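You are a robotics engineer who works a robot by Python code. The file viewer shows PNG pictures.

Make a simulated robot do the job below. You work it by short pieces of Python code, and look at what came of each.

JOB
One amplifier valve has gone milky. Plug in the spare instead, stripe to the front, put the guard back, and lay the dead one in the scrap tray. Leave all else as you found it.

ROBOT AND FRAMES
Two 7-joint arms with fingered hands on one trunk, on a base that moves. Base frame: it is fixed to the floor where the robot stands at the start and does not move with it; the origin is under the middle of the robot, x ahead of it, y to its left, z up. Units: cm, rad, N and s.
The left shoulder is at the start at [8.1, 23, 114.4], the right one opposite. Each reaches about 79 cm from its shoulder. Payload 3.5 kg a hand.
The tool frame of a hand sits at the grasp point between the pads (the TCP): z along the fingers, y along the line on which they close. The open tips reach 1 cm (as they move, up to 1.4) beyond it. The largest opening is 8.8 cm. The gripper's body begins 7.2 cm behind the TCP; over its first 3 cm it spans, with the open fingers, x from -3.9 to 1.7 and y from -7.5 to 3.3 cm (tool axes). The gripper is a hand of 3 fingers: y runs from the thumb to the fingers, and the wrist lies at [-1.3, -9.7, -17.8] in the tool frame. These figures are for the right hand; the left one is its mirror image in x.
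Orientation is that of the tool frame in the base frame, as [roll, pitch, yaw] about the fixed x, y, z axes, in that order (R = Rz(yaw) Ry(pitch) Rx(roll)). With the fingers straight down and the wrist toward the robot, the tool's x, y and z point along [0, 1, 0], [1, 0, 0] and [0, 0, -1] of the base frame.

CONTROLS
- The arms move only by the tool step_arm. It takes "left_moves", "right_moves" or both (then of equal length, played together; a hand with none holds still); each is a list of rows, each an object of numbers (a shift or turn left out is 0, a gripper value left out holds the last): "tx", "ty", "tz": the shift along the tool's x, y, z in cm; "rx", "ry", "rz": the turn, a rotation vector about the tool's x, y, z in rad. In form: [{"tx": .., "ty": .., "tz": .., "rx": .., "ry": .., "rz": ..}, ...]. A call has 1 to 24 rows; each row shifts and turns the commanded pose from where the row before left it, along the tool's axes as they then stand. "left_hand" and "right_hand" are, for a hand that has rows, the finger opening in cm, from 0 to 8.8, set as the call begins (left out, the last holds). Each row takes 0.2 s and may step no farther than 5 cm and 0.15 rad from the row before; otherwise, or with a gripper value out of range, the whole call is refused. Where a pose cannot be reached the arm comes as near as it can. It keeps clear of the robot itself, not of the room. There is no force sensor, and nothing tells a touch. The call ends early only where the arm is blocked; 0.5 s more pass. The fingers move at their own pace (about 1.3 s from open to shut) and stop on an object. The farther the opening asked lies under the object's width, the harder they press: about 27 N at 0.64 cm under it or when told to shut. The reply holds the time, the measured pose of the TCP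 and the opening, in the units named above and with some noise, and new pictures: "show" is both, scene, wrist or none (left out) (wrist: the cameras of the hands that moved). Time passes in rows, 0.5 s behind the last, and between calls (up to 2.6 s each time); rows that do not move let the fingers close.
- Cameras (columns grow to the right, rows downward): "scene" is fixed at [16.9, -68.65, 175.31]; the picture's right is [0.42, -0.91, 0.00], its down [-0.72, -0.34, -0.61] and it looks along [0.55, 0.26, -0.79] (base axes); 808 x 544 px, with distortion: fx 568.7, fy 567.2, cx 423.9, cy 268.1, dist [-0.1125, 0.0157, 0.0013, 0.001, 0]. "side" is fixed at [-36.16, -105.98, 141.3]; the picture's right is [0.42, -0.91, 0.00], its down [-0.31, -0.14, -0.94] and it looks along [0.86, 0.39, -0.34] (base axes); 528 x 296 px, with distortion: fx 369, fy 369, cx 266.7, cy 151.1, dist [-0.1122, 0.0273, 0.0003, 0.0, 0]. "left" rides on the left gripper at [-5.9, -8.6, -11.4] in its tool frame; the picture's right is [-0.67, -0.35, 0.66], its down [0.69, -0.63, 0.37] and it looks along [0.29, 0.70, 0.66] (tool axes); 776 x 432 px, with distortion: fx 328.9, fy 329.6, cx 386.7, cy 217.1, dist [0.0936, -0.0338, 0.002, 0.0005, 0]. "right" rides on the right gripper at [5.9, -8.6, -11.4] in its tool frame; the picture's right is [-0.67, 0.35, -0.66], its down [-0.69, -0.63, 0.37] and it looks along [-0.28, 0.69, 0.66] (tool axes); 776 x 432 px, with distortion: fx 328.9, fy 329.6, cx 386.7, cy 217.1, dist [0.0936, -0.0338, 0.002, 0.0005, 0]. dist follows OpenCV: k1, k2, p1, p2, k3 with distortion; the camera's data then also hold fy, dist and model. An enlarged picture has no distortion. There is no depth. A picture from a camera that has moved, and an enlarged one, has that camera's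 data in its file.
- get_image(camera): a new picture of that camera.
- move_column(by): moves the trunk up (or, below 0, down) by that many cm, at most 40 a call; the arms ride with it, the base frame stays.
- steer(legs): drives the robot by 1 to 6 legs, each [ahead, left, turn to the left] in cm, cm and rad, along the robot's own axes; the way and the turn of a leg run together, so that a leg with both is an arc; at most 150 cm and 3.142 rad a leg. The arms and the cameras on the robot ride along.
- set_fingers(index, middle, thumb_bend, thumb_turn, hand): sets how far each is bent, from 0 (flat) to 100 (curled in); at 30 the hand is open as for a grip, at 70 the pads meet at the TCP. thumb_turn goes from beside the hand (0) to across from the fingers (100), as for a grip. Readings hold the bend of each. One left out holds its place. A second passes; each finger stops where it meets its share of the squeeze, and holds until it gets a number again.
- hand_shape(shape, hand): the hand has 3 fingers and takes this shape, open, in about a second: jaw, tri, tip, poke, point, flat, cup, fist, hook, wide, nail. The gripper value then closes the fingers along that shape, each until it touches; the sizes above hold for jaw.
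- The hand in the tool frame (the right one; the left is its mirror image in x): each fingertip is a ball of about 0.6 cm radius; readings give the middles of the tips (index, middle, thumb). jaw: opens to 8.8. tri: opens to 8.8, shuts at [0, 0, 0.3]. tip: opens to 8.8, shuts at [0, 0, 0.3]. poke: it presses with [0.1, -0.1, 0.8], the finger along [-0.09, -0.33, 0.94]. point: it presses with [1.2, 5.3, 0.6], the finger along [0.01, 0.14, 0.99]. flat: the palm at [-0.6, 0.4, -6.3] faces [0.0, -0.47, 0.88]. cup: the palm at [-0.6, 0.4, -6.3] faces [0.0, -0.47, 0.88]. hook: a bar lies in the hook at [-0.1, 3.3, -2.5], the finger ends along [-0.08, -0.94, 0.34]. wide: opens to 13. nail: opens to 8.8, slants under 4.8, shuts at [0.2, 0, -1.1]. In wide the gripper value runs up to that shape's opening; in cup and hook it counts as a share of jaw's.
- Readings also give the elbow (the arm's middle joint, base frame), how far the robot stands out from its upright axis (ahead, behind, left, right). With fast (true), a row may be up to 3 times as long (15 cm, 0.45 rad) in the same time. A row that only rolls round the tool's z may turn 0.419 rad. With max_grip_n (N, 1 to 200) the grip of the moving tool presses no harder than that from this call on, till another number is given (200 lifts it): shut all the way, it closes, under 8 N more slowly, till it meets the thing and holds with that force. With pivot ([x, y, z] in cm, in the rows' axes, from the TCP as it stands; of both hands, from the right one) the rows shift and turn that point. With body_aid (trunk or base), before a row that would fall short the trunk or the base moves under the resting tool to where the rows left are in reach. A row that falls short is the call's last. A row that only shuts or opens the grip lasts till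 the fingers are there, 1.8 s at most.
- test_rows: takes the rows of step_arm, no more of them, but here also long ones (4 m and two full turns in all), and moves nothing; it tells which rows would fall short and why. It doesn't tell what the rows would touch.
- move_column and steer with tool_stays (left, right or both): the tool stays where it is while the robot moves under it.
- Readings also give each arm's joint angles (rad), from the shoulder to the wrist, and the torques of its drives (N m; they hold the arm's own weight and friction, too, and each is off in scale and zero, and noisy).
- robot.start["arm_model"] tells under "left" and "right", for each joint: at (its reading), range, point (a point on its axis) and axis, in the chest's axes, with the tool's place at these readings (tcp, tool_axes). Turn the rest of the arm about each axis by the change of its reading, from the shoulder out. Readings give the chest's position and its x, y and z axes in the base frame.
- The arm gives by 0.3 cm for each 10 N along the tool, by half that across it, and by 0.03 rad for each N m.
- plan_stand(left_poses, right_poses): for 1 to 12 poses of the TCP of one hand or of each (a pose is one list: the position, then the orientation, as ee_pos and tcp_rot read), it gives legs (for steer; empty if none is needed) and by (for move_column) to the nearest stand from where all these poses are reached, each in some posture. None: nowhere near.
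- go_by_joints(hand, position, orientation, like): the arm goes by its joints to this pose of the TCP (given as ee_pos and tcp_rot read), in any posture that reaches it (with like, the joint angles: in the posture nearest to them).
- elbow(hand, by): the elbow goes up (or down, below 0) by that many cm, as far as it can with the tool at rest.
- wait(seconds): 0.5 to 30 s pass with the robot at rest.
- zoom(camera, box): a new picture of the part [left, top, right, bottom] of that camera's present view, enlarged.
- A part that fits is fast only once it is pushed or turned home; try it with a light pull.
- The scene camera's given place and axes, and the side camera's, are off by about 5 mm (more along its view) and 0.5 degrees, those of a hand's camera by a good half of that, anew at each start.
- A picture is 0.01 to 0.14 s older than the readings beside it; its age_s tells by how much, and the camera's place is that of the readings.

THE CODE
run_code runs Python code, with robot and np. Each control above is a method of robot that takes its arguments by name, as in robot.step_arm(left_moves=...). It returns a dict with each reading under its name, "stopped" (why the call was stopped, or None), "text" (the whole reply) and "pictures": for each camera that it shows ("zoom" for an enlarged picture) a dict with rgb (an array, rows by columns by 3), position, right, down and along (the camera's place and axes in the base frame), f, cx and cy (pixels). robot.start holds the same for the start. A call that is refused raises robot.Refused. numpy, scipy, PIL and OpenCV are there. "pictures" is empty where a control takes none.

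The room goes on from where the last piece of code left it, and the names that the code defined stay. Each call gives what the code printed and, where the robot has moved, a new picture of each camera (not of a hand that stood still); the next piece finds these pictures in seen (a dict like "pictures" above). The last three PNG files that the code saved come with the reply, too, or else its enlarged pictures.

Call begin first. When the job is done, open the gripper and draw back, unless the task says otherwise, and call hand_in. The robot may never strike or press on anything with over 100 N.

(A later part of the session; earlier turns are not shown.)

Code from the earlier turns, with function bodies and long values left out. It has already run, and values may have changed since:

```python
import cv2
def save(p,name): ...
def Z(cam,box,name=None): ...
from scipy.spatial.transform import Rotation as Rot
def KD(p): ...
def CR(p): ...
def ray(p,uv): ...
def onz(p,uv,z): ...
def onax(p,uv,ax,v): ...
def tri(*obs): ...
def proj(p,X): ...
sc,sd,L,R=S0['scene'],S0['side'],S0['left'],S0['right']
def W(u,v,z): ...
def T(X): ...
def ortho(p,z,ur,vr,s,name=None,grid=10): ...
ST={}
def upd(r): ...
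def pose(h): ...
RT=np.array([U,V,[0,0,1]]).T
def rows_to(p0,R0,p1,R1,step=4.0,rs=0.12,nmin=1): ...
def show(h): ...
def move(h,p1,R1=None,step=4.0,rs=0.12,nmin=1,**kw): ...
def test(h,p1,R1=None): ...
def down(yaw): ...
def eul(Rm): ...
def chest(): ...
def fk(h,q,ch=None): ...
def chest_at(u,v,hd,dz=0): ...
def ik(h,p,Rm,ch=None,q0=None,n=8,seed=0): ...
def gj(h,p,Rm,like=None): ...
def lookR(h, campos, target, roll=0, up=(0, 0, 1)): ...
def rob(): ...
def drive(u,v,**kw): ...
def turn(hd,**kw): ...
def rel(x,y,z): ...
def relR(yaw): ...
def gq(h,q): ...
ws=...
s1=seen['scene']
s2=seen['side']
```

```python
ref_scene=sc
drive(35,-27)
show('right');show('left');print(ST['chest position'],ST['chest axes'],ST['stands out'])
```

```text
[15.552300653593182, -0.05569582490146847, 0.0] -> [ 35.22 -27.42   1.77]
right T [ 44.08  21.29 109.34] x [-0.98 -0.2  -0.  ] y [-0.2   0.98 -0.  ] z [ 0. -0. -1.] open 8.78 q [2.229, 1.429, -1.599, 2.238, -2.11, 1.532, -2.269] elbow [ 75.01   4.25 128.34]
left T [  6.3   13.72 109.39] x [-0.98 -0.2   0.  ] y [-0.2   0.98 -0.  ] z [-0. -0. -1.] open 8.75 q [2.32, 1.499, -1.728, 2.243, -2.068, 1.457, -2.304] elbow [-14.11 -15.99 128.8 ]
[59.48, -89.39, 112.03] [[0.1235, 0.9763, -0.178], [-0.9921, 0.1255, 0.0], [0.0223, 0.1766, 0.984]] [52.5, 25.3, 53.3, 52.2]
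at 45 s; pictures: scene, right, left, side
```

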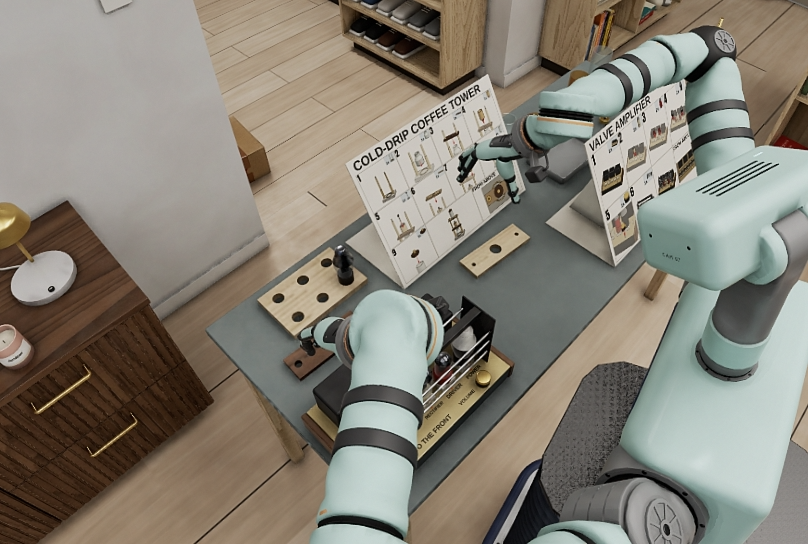

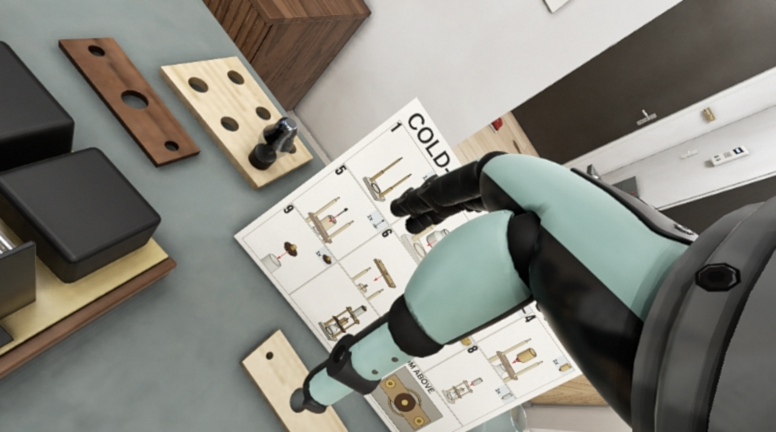

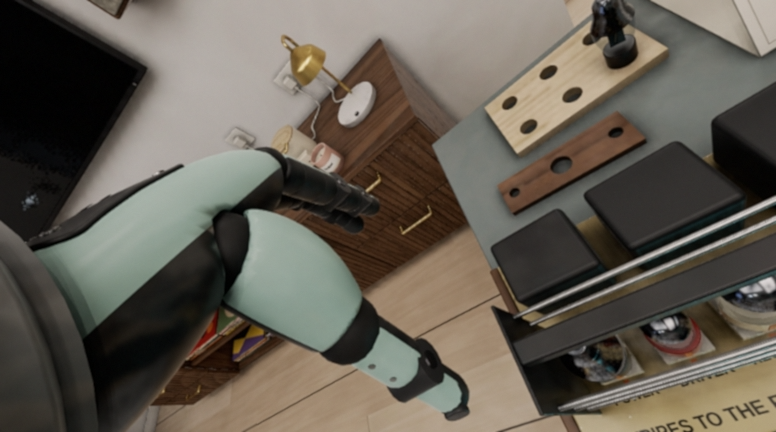

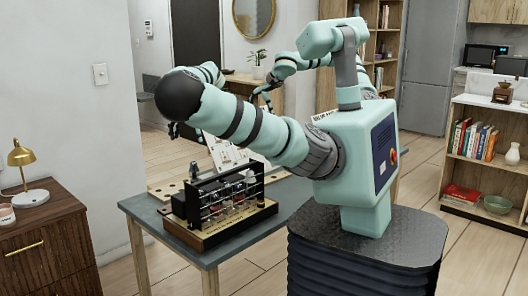

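```python
D90=down(np.pi/2)
move('left',W(18.2,11,104),D90);show('left')
p,Rm=lookR('right',W(50,2,106),W(25,11,90))
print(T(p),RT.T@Rm)
test('right',p,Rm)
print(ik('right',p,Rm,q0=ST['right_joint angles'],n=3))
```

```text
err [-0.13 -0.28  0.17] rot [0. 0. 0.]
left T [ 18.16  10.7  104.17] x [-1. -0.  0.] y [-0.  1.  0.] z [-0.  0. -1.] open 8.75 q [2.241, 1.194, -1.649, 2.407, -2.211, 1.412, -1.951] elbow [ -9.65  -7.97 129.82]
[39.4   8.17 96.6 ] [[ 0.04 -0.99 -0.17]
 [-1.   -0.05  0.06]
 [-0.07  0.17 -0.98]]
right hand would fall short: row 4 (row 4: joint 3, 4, 7 at its end (1 is at the shoulder); short by 2.2 cm and 0.175 rad; another posture of the arm reaches the last pose; with body_aid the robot looks for a place from which the rows are in reach)
right fingertips at the last pose, as now bent (base frame): [[69.5, -58.9, 97.3], [69.8, -57.5, 97.4], [79.0, -61.1, 95.9]]
[(np.False_, np.float64(0.023301987222074022), np.float64(0.004058036868666761), array([ 2.5 ,  1.34, -2.51,  2.49, -0.51,  0.08,  2.02])), (np.True_, np.float64(0.1183922403541838), np.float64(0.40937663473438995), array([ 2.52,  1.3 , -2.55,  2.49, -2.84, -0.06, -1.86])), (np.True_, np.float64(3.2664893993738864), np.float64(2.5410227682144155), array([ 2.51, -0.38,  2.55,  2.45,  0.76,  2.58, -0.77]))]
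at 47 s; pictures: scene, left, side
```

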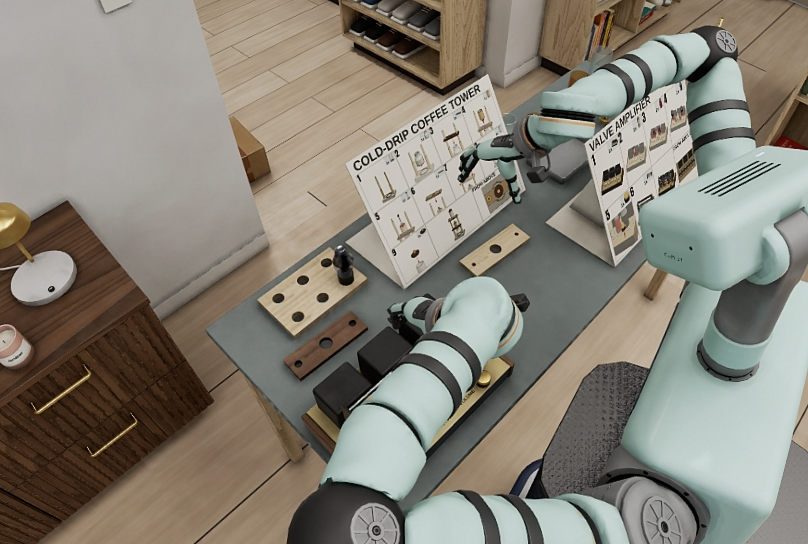

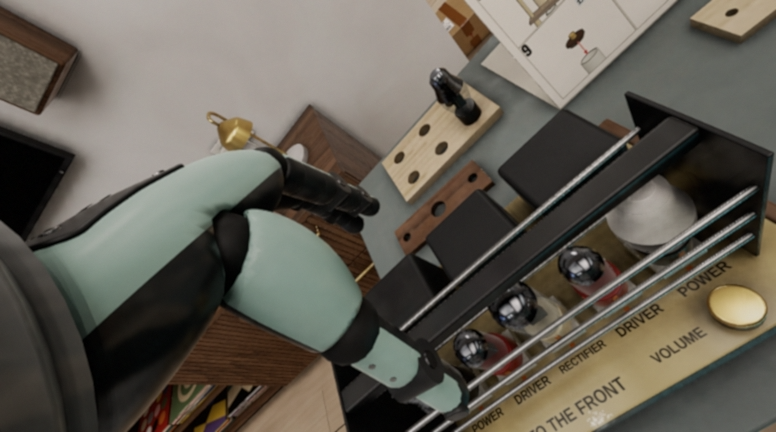

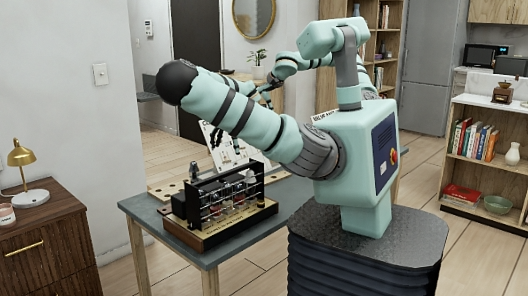

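```python
CAM={'left':(np.array([-5.9,-8.6,-11.4]),),'right':(np.array([5.9,-8.6,-11.4]),)}
def snap(cam): 
    r=robot.get_image(camera=cam);p=r['pictures'][cam];upd(r);return p
def view(cam,X,half,name=None,size=(900,700),base=None):
    p=base or snap(cam);X=np.array(X,float);o=np.array(p['position'],float)
    d=X-o;dist=np.linalg.norm(d);d/=dist
    r=np.cross(d,[0,0,1.]);r/=np.linalg.norm(r);dn=np.cross(d,r)
    w,h=size;f=(w/2)/(half/dist)
    cs=[X+r*half*a+dn*half*h/w*b for a in(-1,0,1) for b in(-1,0,1)]
    px=proj(p,cs);H,Wd=p['rgb'].shape[:2]
    box=[max(0,px[:,0].min()),max(0,px[:,1].min()),min(Wd,px[:,0].max()),min(H,px[:,1].max())]
    rr=robot.zoom(camera=cam,box=[int(round(b)) for b in box]);z=rr['pictures']['zoom']
    v=dict(position=np.array(z['position'],float),right=r,down=dn,along=d,f=f,cx=w/2,cy=h/2,cam=cam)
    Hm=KD(z)[0]@CR(z).T@CR(v)@np.linalg.inv(KD(v)[0])
    v['rgb']=cv2.warpPerspective(np.asarray(z['rgb']),Hm,size,flags=cv2.INTER_CUBIC|cv2.WARP_INVERSE_MAP)
    if cam in('left','right'): v['tool']=pose(cam)
    if name: save(v,name)
    return v
move('right',W(47,13,101),down(np.radians(115)));show('right')
g1=view('right',W(30,11,90),12,'a.png')
g2=view('left',W(27,11,92),10,'b.png')
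g3=view('side',W(18,11,92),20,'c.png')
```

```text
err [0.01 2.8  2.88] rot [-0.01 -0.   -0.07]
right T [ 46.12  15.65 103.88] x [-0.94 -0.35  0.  ] y [-0.35  0.94 -0.01] z [ 0. -0. -1.] open 8.78 q [2.234, 1.588, -1.738, 2.517, -2.168, 1.328, -2.189] elbow [ 78.56   1.55 126.81]
at 48 s; pictures: scene, right, side, a.png, b.png, c.png
```

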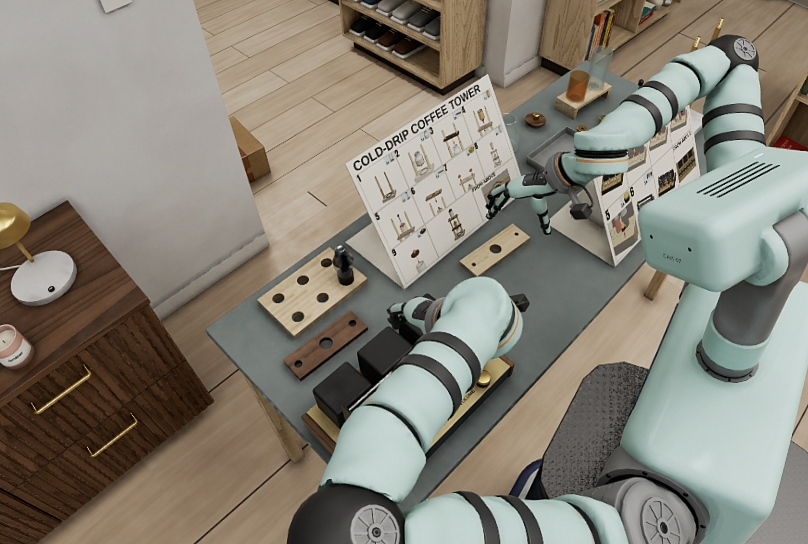

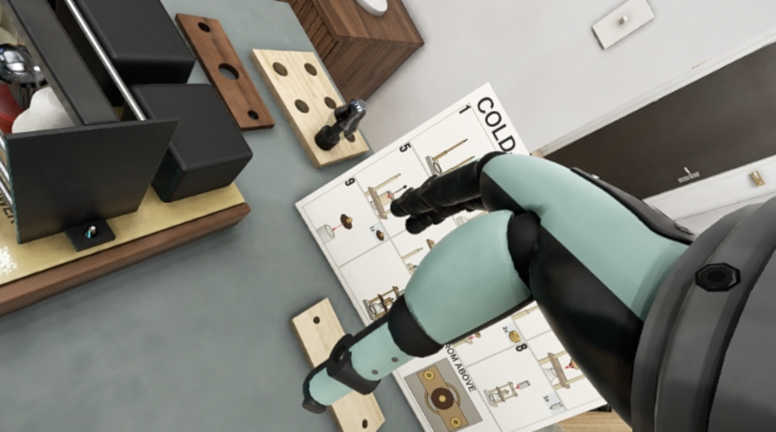

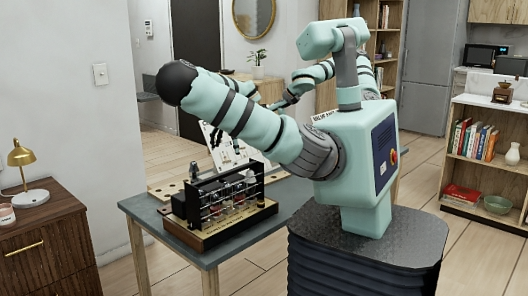

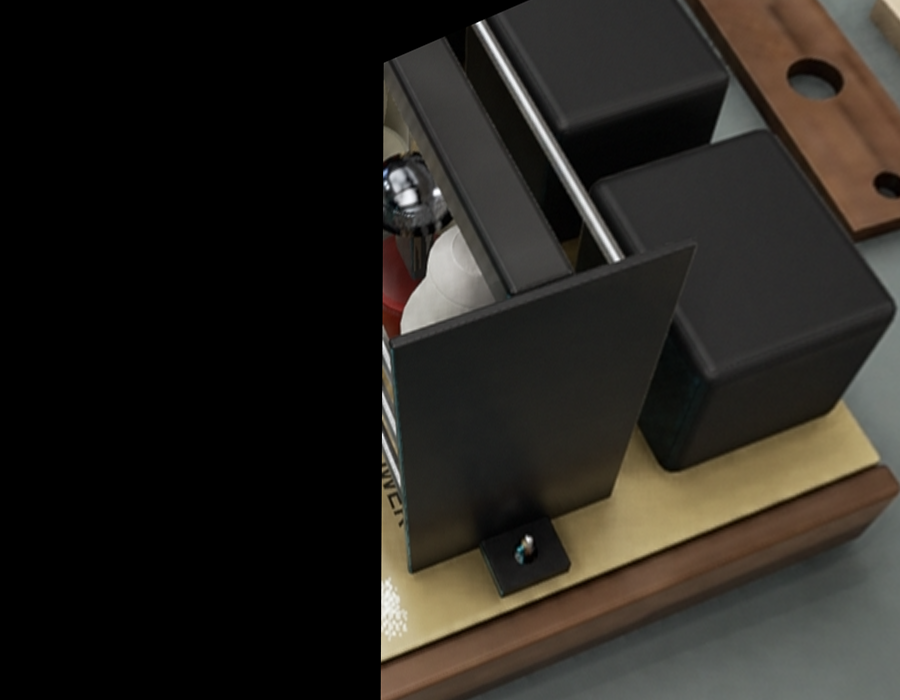

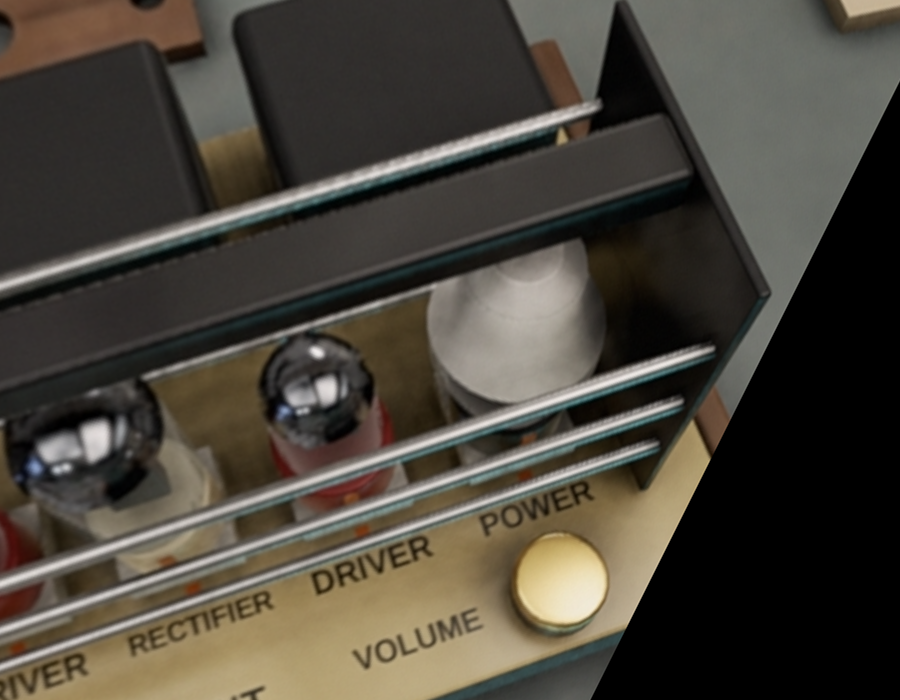

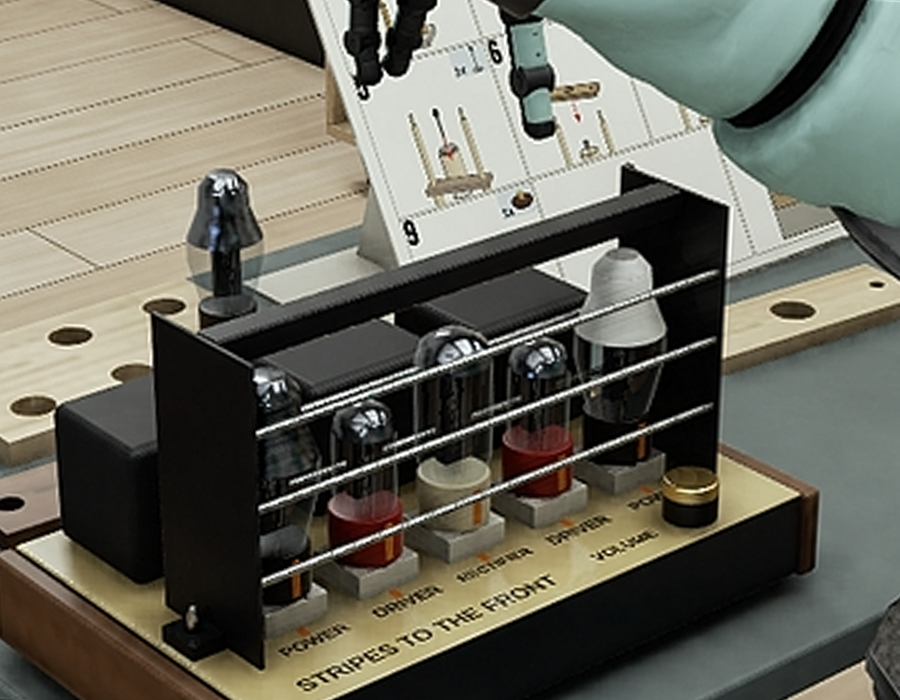

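```python
def TT(n,*obs):
    X,e=tri(*obs);print(n,T(X),e);return T(X)
TT('R plate front top outer',(g1,(394,347)),(g2,(770,292)))
TT('R plate back top outer',(g1,(696,244)),(g2,(624,1)))
TT('bar R end front',(g1,(510,293)),(g2,(693,176)))
TT('bar R end back',(g1,(572,273)),(g2,(664,114)))
TT('R plate front bottom',(g1,(411,573)),(g2,(648,488)))
TT('back rod end',(g1,(620,258)),(g2,(600,105)))
for uv in [(510,293),(392,62),(572,273),(444,39)]: print(T(onz(g1,uv,96.2)))
for uv in [(693,176),(0,392),(664,114),(0,318)]: print(T(onz(g2,uv,96.2)))
print(T(onz(g1,(528,540),84.2)))
TT('with side: R plate front top',(g1,(394,347)),(g2,(770,292)),(g3,(728,207)))
TT('with side: R plate back top',(g1,(696,244)),(g2,(624,1)),(g3,(626,164)))
```

```text
R plate front top outer [32.62  8.69 95.85] [0. 0.]
R plate back top outer [32.61 15.79 95.79] [0.08 0.08]
bar R end front [32.28 11.47 95.81] [0.03 0.03]
bar R end back [32.3  12.94 95.81] [0.06 0.06]
R plate front bottom [32.6   8.61 81.5 ] [0.01 0.01]
back rod end [31.64 14.49 94.49] [0.08 0.08]
[32.51 11.32 96.2 ]
[25.49 11.35 96.2 ]
[32.55 12.73 96.2 ]
[25.25 12.78 96.2 ]
[32.11 11.31 96.2 ]
[18.54 11.34 96.2 ]
[32.13 12.8  96.2 ]
[18.82 12.77 96.2 ]
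[33.84 11.95 84.2 ]
with side: R plate front top [32.68  8.63 95.84] [0.08 0.08 0.16]
with side: R plate back top [32.7  15.62 95.93] [0.02 0.22 0.22]
at 48 s; pictures: none, as the robot has not moved
```

```python
move('left',W(-1,14,103),down(np.radians(80)));show('left')
g4=view('left',W(5,12,90),8,'a.png')
g5=view('side',W(5,12,89),10,'b.png')
```

```text
err [-0.05  0.08 -0.13] rot [ 0.   -0.   -0.01]
left T [ -1.07  14.06 102.87] x [-0.98  0.18 -0.  ] y [0.18 0.98 0.  ] z [ 0.  0. -1.] open 8.75 q [2.049, 1.724, -1.756, 2.164, -1.848, 0.997, -2.857] elbow [-17.43 -20.72 123.77]
at 50 s; pictures: scene, left, side, a.png, b.png
```

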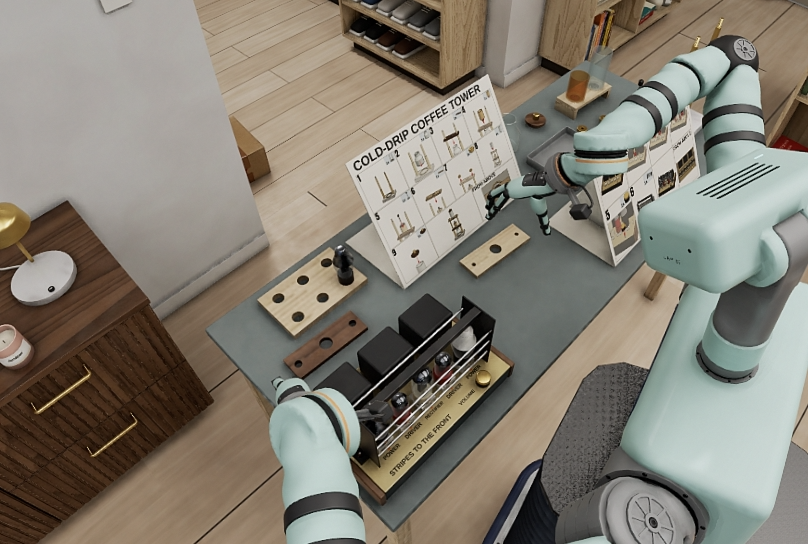

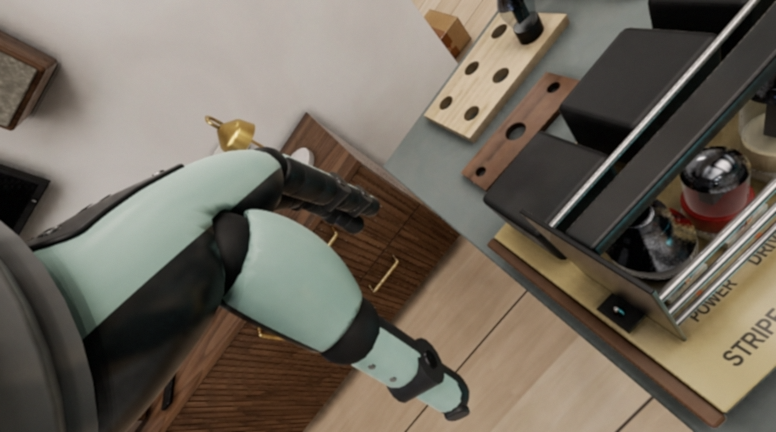

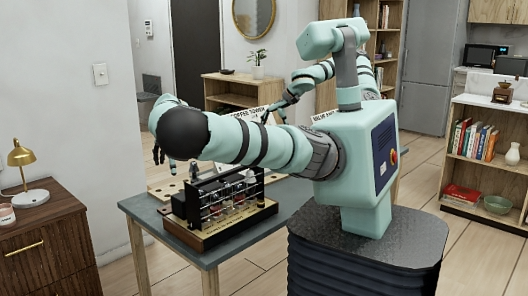

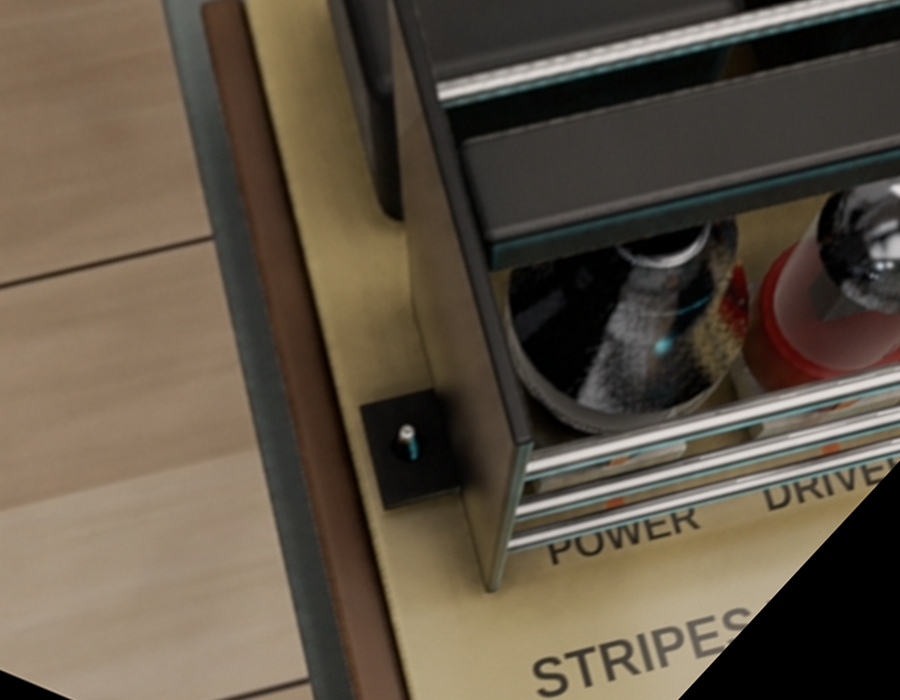

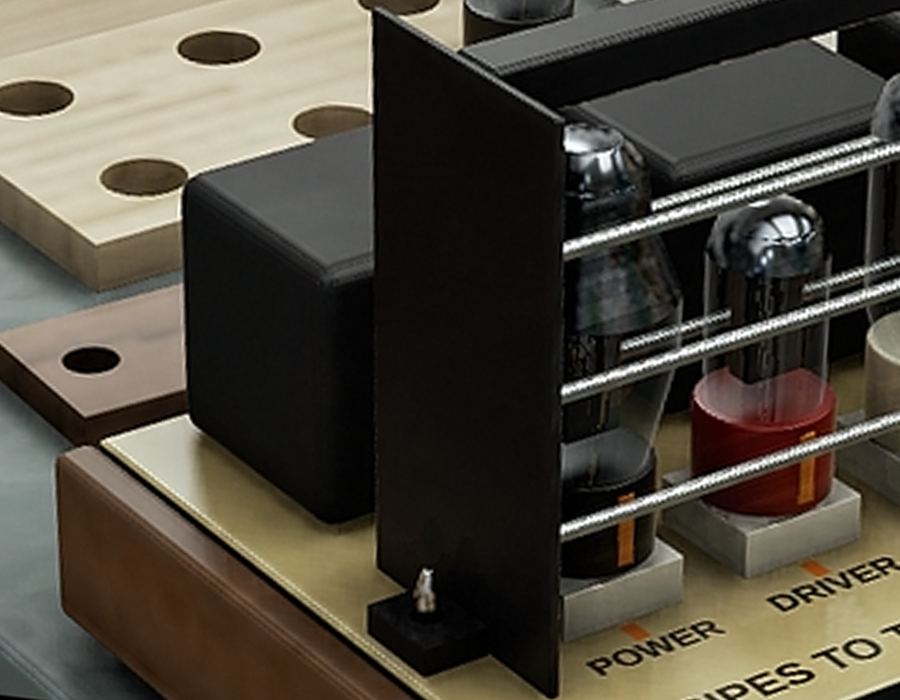

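```python
print('L plate front top outer',T(onz(g4,(516,444),95.83)))
print('L plate front bottom',T(onz(g4,(487,591),81.5)))
print('bar',[T(onz(g4,uv,95.8)) for uv in [(463,141),(490,241),(899,42),(899,148)]])
TT('L front top',(g4,(516,444)),(g5,(556,123)))
TT('L front bottom',(g4,(487,591)),(g5,(553,698)))
TT('L pin top',(g4,(406,431)),(g5,(427,570)))
TT('L foot corner front',(g4,(382,502)),(g5,(421,650)))
TT('L foot corner back',(g4,(360,406)),(g5,(367,606)))
print('R pin',T(onz(g1,(529,538),83.2)))
print('R foot',[T(onz(g1,uv,82.3)) for uv in [(502,587),(570,563),(549,519),(482,542)]])
```

```text
L plate front top outer [ 5.08  8.76 95.83]
L plate front bottom [ 5.05  8.78 81.5 ]
bar [array([ 5.5 , 13.21, 95.8 ]), array([ 5.48, 11.65, 95.8 ]), array([12.02, 13.18, 95.8 ]), array([11.45, 11.59, 95.8 ])]
L front top [ 5.23  8.65 95.82] [0.18 0.18]
L front bottom [ 5.23  8.63 81.59] [0.23 0.23]
L pin top [ 4.26 12.23 83.52] [0.22 0.22]
L foot corner front [ 3.36 11.09 82.27] [0.2 0.2]
L foot corner back [ 3.4  13.38 82.3 ] [0.21 0.21]
R pin [33.48 12.21 83.2 ]
R foot [array([34.34, 10.97, 82.3 ]), array([34.43, 13.25, 82.3 ]), array([32.86, 13.25, 82.3 ]), array([32.76, 10.97, 82.3 ])]
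at 50 s; pictures: none, as the robot has not moved
```

```python
def fine(h,p,Rm,n=2,tol=0.05,**kw):
    for i in range(n):
        a,b=pose(h)
        if np.linalg.norm(a-p)<tol and np.linalg.norm(Rot.from_matrix(b@Rm.T).as_rotvec())<0.004: break
        move(h,p,Rm,**kw)
def grip(h,w,n=6,**kw):
    r=upd(robot.step_arm(**{h+'_moves':[{'tx':0}]*n,h+'_hand':w},**kw))
    print('opening',ST[h+'_opening'],'tips',ST[h+'_fingertips'],'bend',ST[h+'_bend']);return r
DG=down(np.pi/2-0.004)
move('left',W(18.85,12.28,102),DG,left_hand=3.0)
grip('left',3.0,3)
move('left',W(18.85,12.28,98),DG,step=2)
fine('left',W(18.85,12.28,98),DG)
show('left')
a=view('side',W(18.85,12.28,98),8,'a.png')
b=view('left',W(18.85,12.28,97),5,'b.png')
```

```text
err [ 0.14 -0.16  0.25] rot [ 0.    0.01 -0.  ]
opening 2.94 tips [[-0.55, 2.01, 0.41], [0.91, 2.16, 0.33], [0.0, -2.13, 0.23]] bend [57.0, 56.0, 56.0, 100.0]
err [ 0.2  -0.04 -0.03] rot [-0.01 -0.    0.  ]
err [-0.04  0.1   0.03] rot [0. 0. 0.]
err [-0.    0.07  0.01] rot [ 0.   -0.01 -0.01]
left T [18.82 12.34 98.01] x [-1.    0.01 -0.01] y [0.01 1.   0.01] z [ 0.01  0.01 -1.  ] open 2.95 q [2.105, 1.087, -1.742, 2.393, -2.442, 1.353, -1.803] elbow [ -8.14  -4.6  126.74]
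at 54 s; pictures: scene, left, side, a.png, b.png
```

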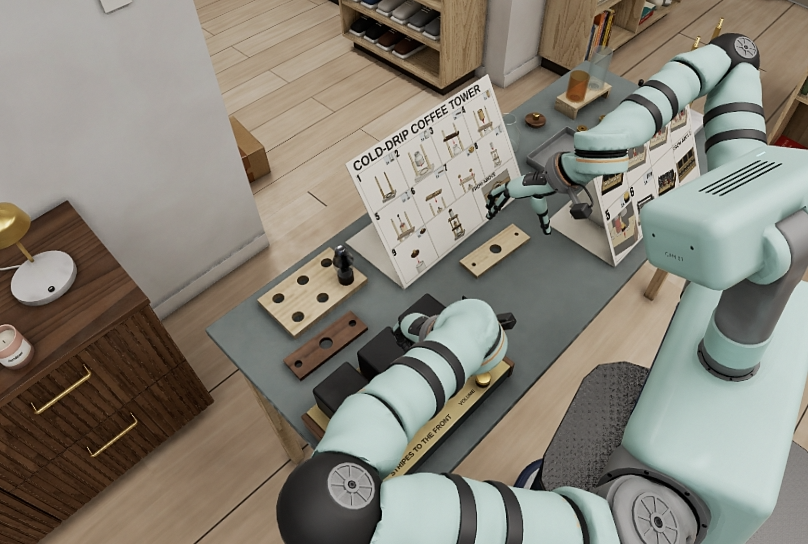

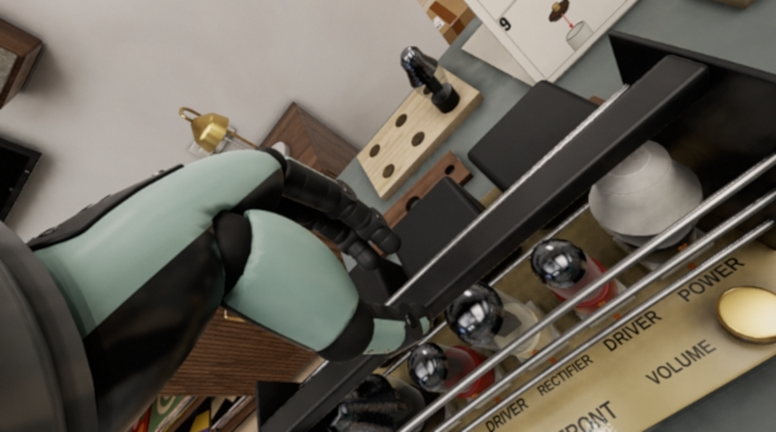

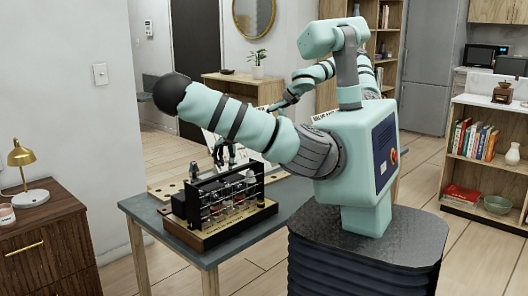

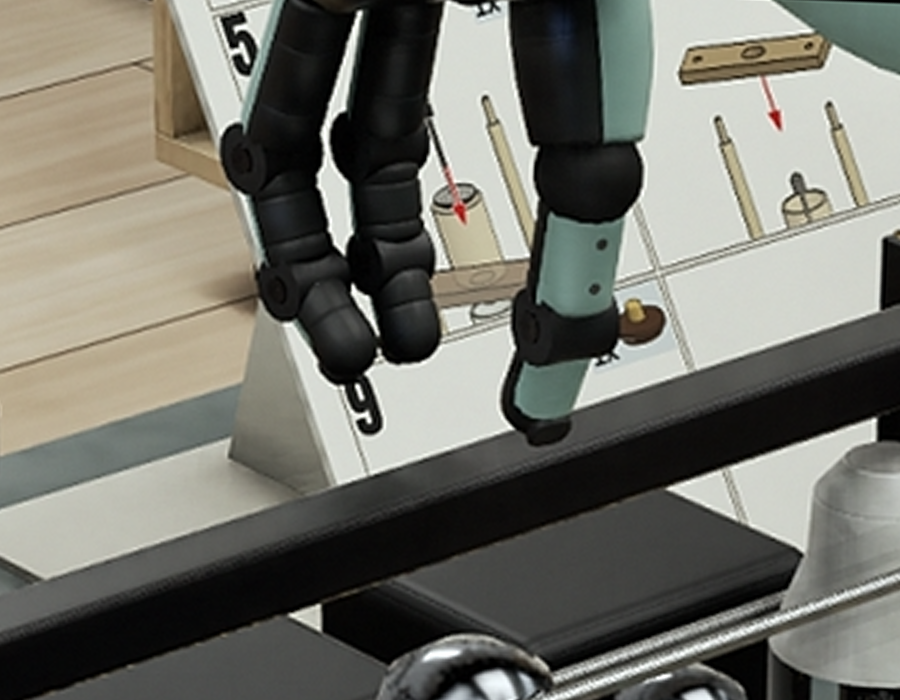

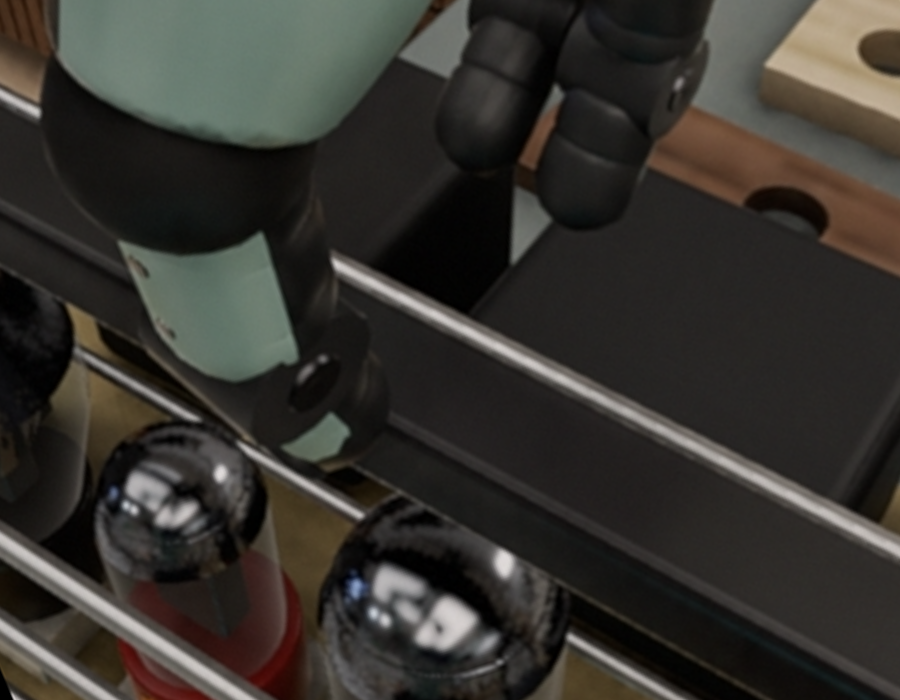

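```python
move('left',W(18.85,12.28,95.45),DG,step=1)
fine('left',W(18.85,12.28,95.45),DG,n=1)
show('left')
grip('left',0,8,max_grip_n=25)
show('left');PG=pose('left')
a=view('side',W(18.85,12.28,94),18,'a.png')
b=view('left',W(18.85,12.28,95.5),5,'b.png')
gL0=snap('left')
```

```text
err [-0.19  0.01 -0.21] rot [-0.  0.  0.]
err [ 0.07 -0.02  0.03] rot [-0.  0.  0.]
left T [18.92 12.28 95.48] x [-1.  0.  0.] y [ 0.    1.   -0.01] z [-0.   -0.01 -1.  ] open 2.95 q [2.054, 1.042, -1.773, 2.386, -2.527, 1.365, -1.751] elbow [ -7.76  -3.23 125.86]
opening 0.94 tips [[-0.57, 0.77, 0.31], [1.02, 0.87, 0.22], [-0.08, -1.41, 0.17]] bend [69.0, 68.0, 62.0, 100.0]
left T [18.82 12.36 95.52] x [-1.  0.  0.] y [ 0.  1. -0.] z [-0. -0. -1.] open 0.94 q [2.054, 1.044, -1.773, 2.386, -2.525, 1.363, -1.752] elbow [ -7.76  -3.23 125.86]
at 59 s; pictures: scene, left, side, a.png, b.png
```

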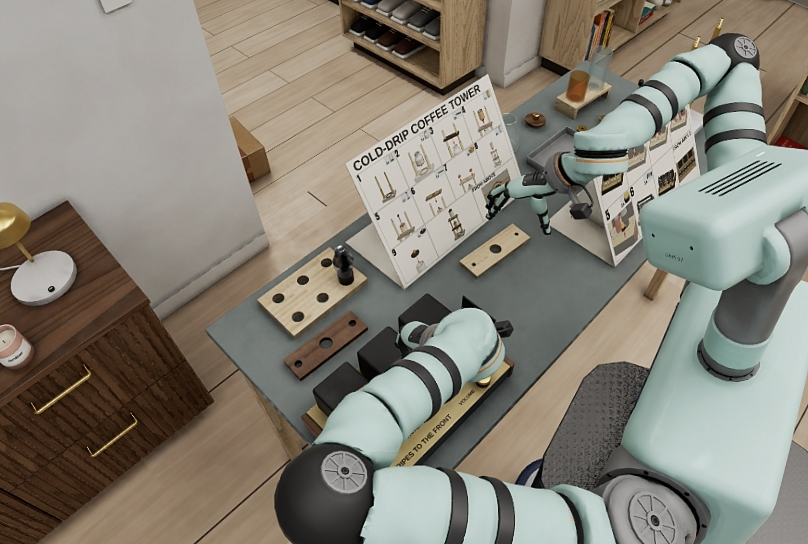

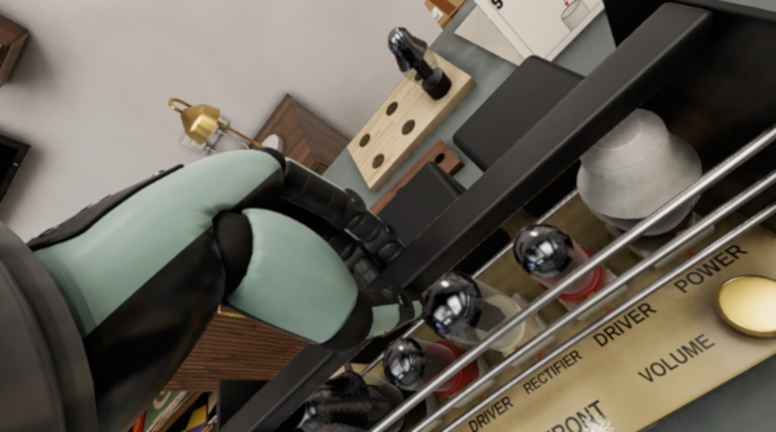

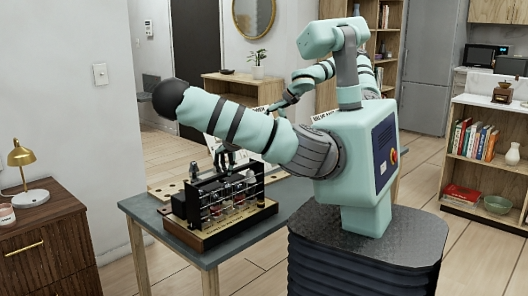

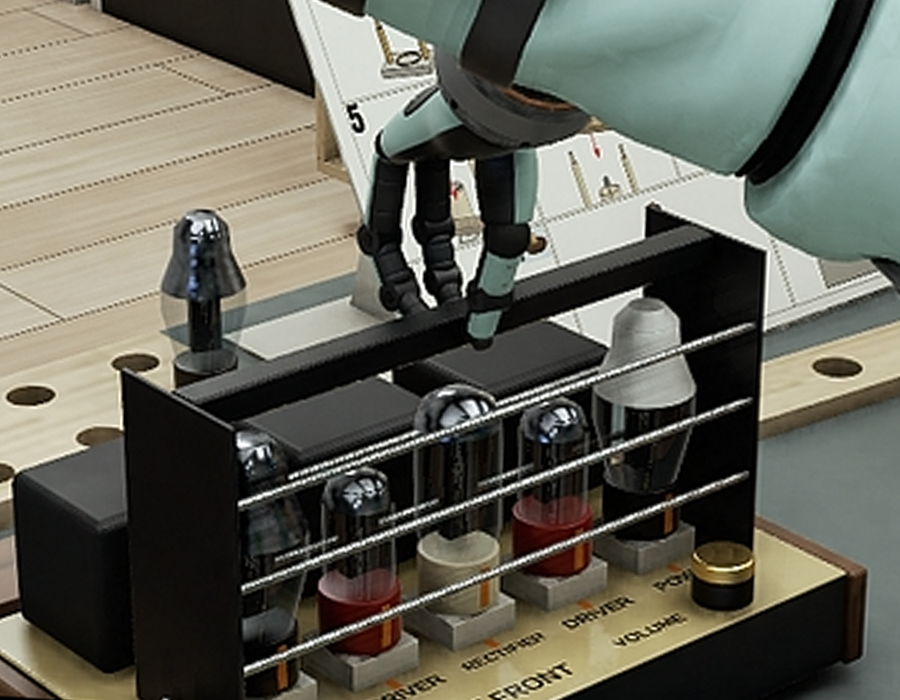

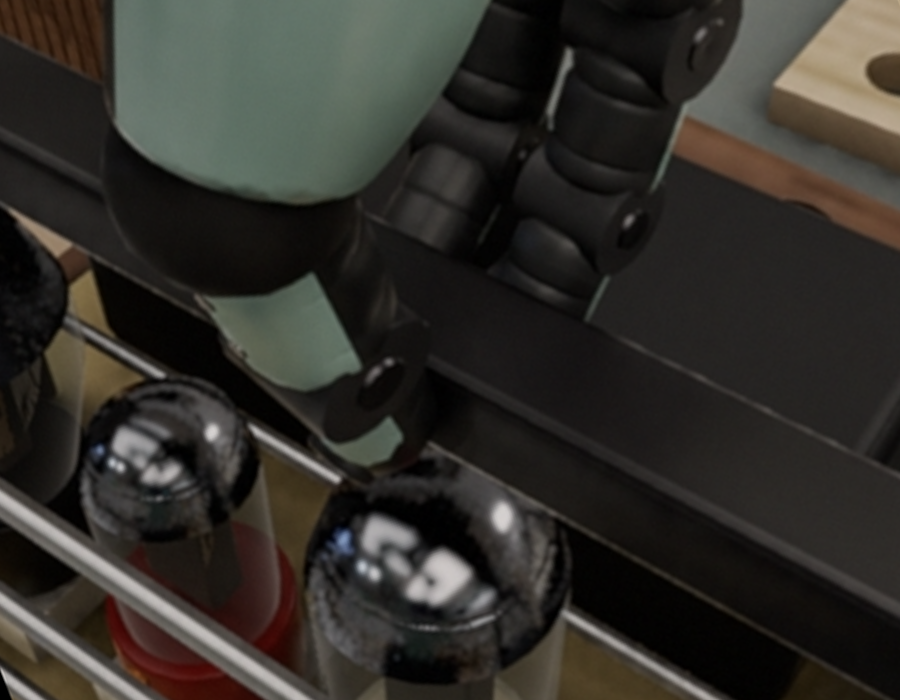

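```python
a=view('side',W(18.85,12.28,96),6,'a.png')
b=view('right',W(30,11,90),12,'b.png')
c=view('left',W(30,12.28,95.5),5,'c.png')
for uv in [(510,293),(392,62),(572,273),(444,39)]: print(T(onz(g1,uv,95.8)))
```

```text
[32.28 11.44 95.8 ]
[25.11 11.47 95.8 ]
[32.32 12.88 95.8 ]
[24.87 12.93 95.8 ]
at 59 s; pictures: a.png, b.png, c.png
```

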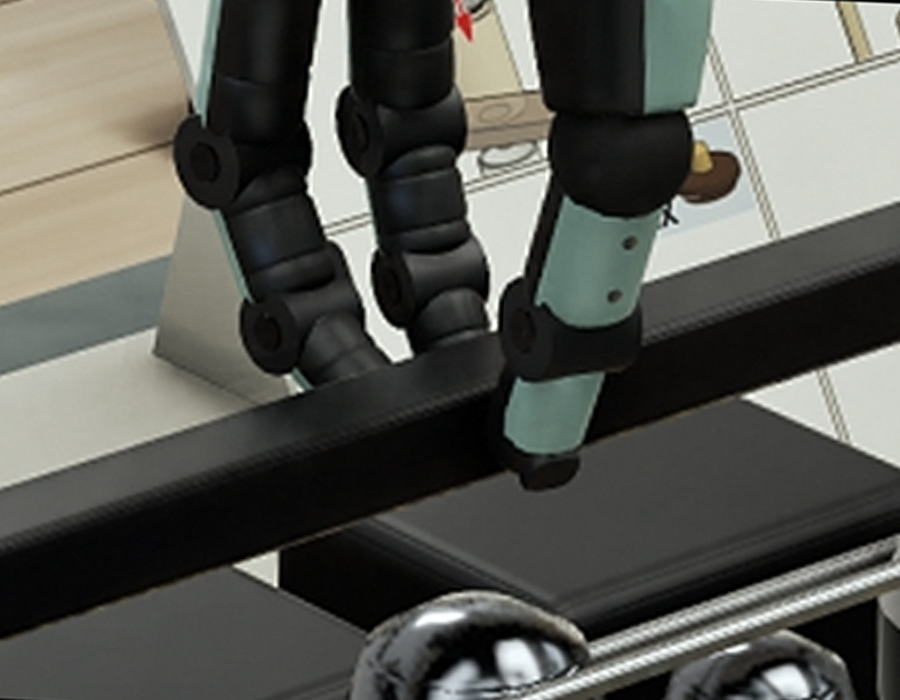

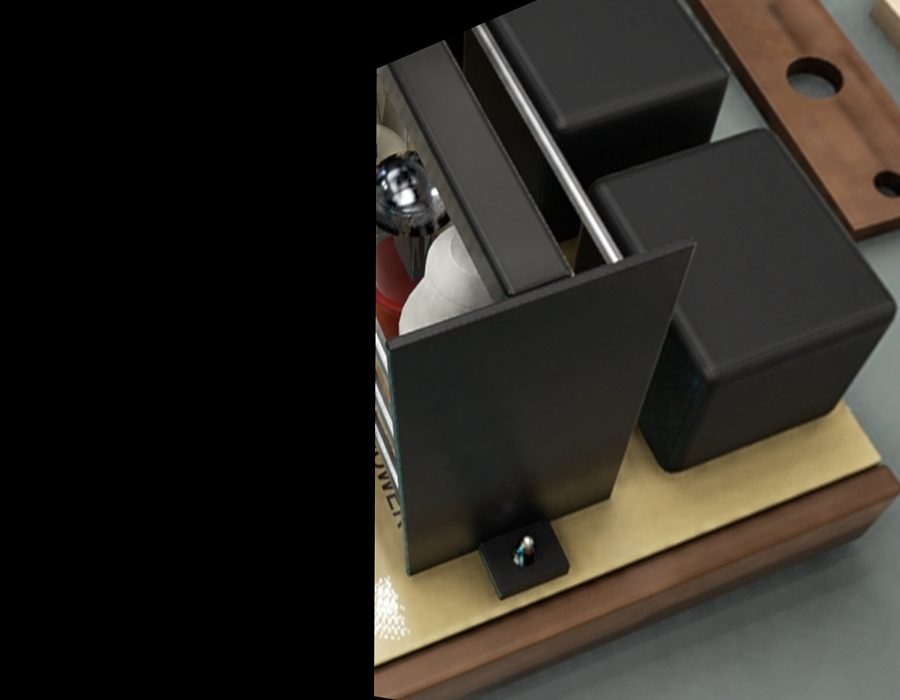

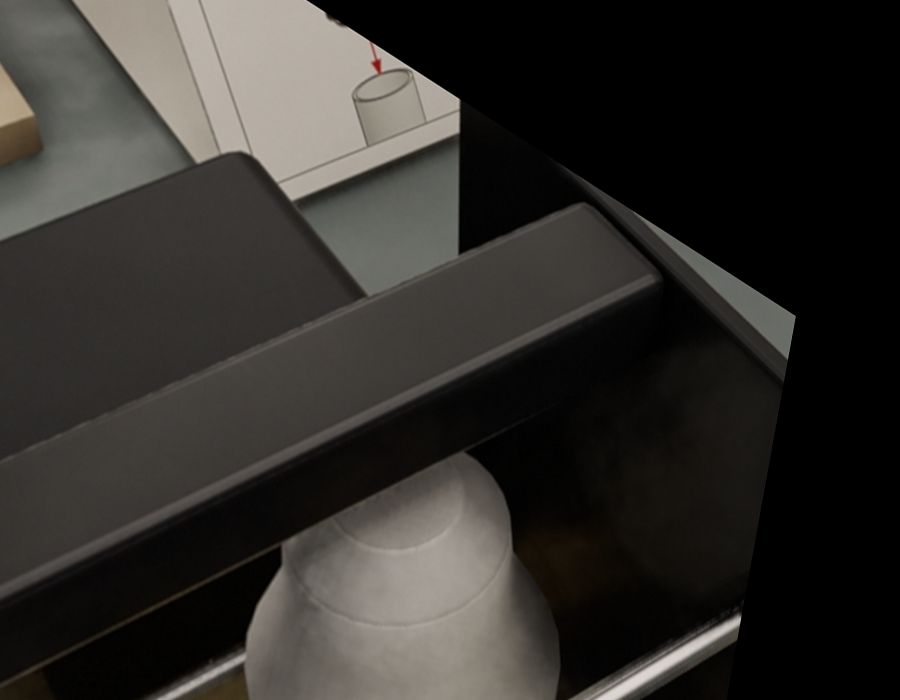

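```python
def jog(h,du=0,dv=0,dz=0,n=1,rot=None,pivot=None,**kw):
    # relative move in table axes, n rows; rot = rotation vector in table axes
    p0,R0=pose(h);d=RT@np.array([du,dv,dz],float)
    R1=R0 if rot is None else Rot.from_rotvec(RT@np.array(rot,float)).as_matrix()@R0
    p1=p0+d
    if pivot is not None: p1=np.array(pivot)+R1@R0.T@(p0-np.array(pivot))+d
    rows=rows_to(p0,R0,p1,R1,nmin=n)
    r=upd(robot.step_arm(**{h+'_moves':rows},**kw))
    p,Rm=pose(h);print('moved',RT.T@(p-p0),'rot',np.round(RT.T@Rot.from_matrix(Rm@R0.T).as_rotvec(),3),'now',T(p),'open',ST[h+'_opening'])
    return r
gR0=b
tq0=ST['left_joint torques']
jog('left',dz=1.0,n=4)
print(tq0,ST['left_joint torques'],ST['left_fingertips'])
a=view('side',W(18.85,12.28,89),20,'a.png')
b=view('right',W(33.5,12.2,84),5,'b.png')
```

```text
moved [0.11 0.06 1.02] rot [0. 0. 0.] now [18.93 12.42 96.54] open 0.9
[8.37, 2.48, 4.21, -1.02, -0.32, -0.29, 0.11] [8.59, 2.7, 5.28, -1.58, -0.54, -0.29, 0.18] [[-0.57, 0.77, 0.31], [1.02, 0.87, 0.22], [-0.08, -1.41, 0.17]]
at 60 s; pictures: scene, left, side, a.png, b.png
```

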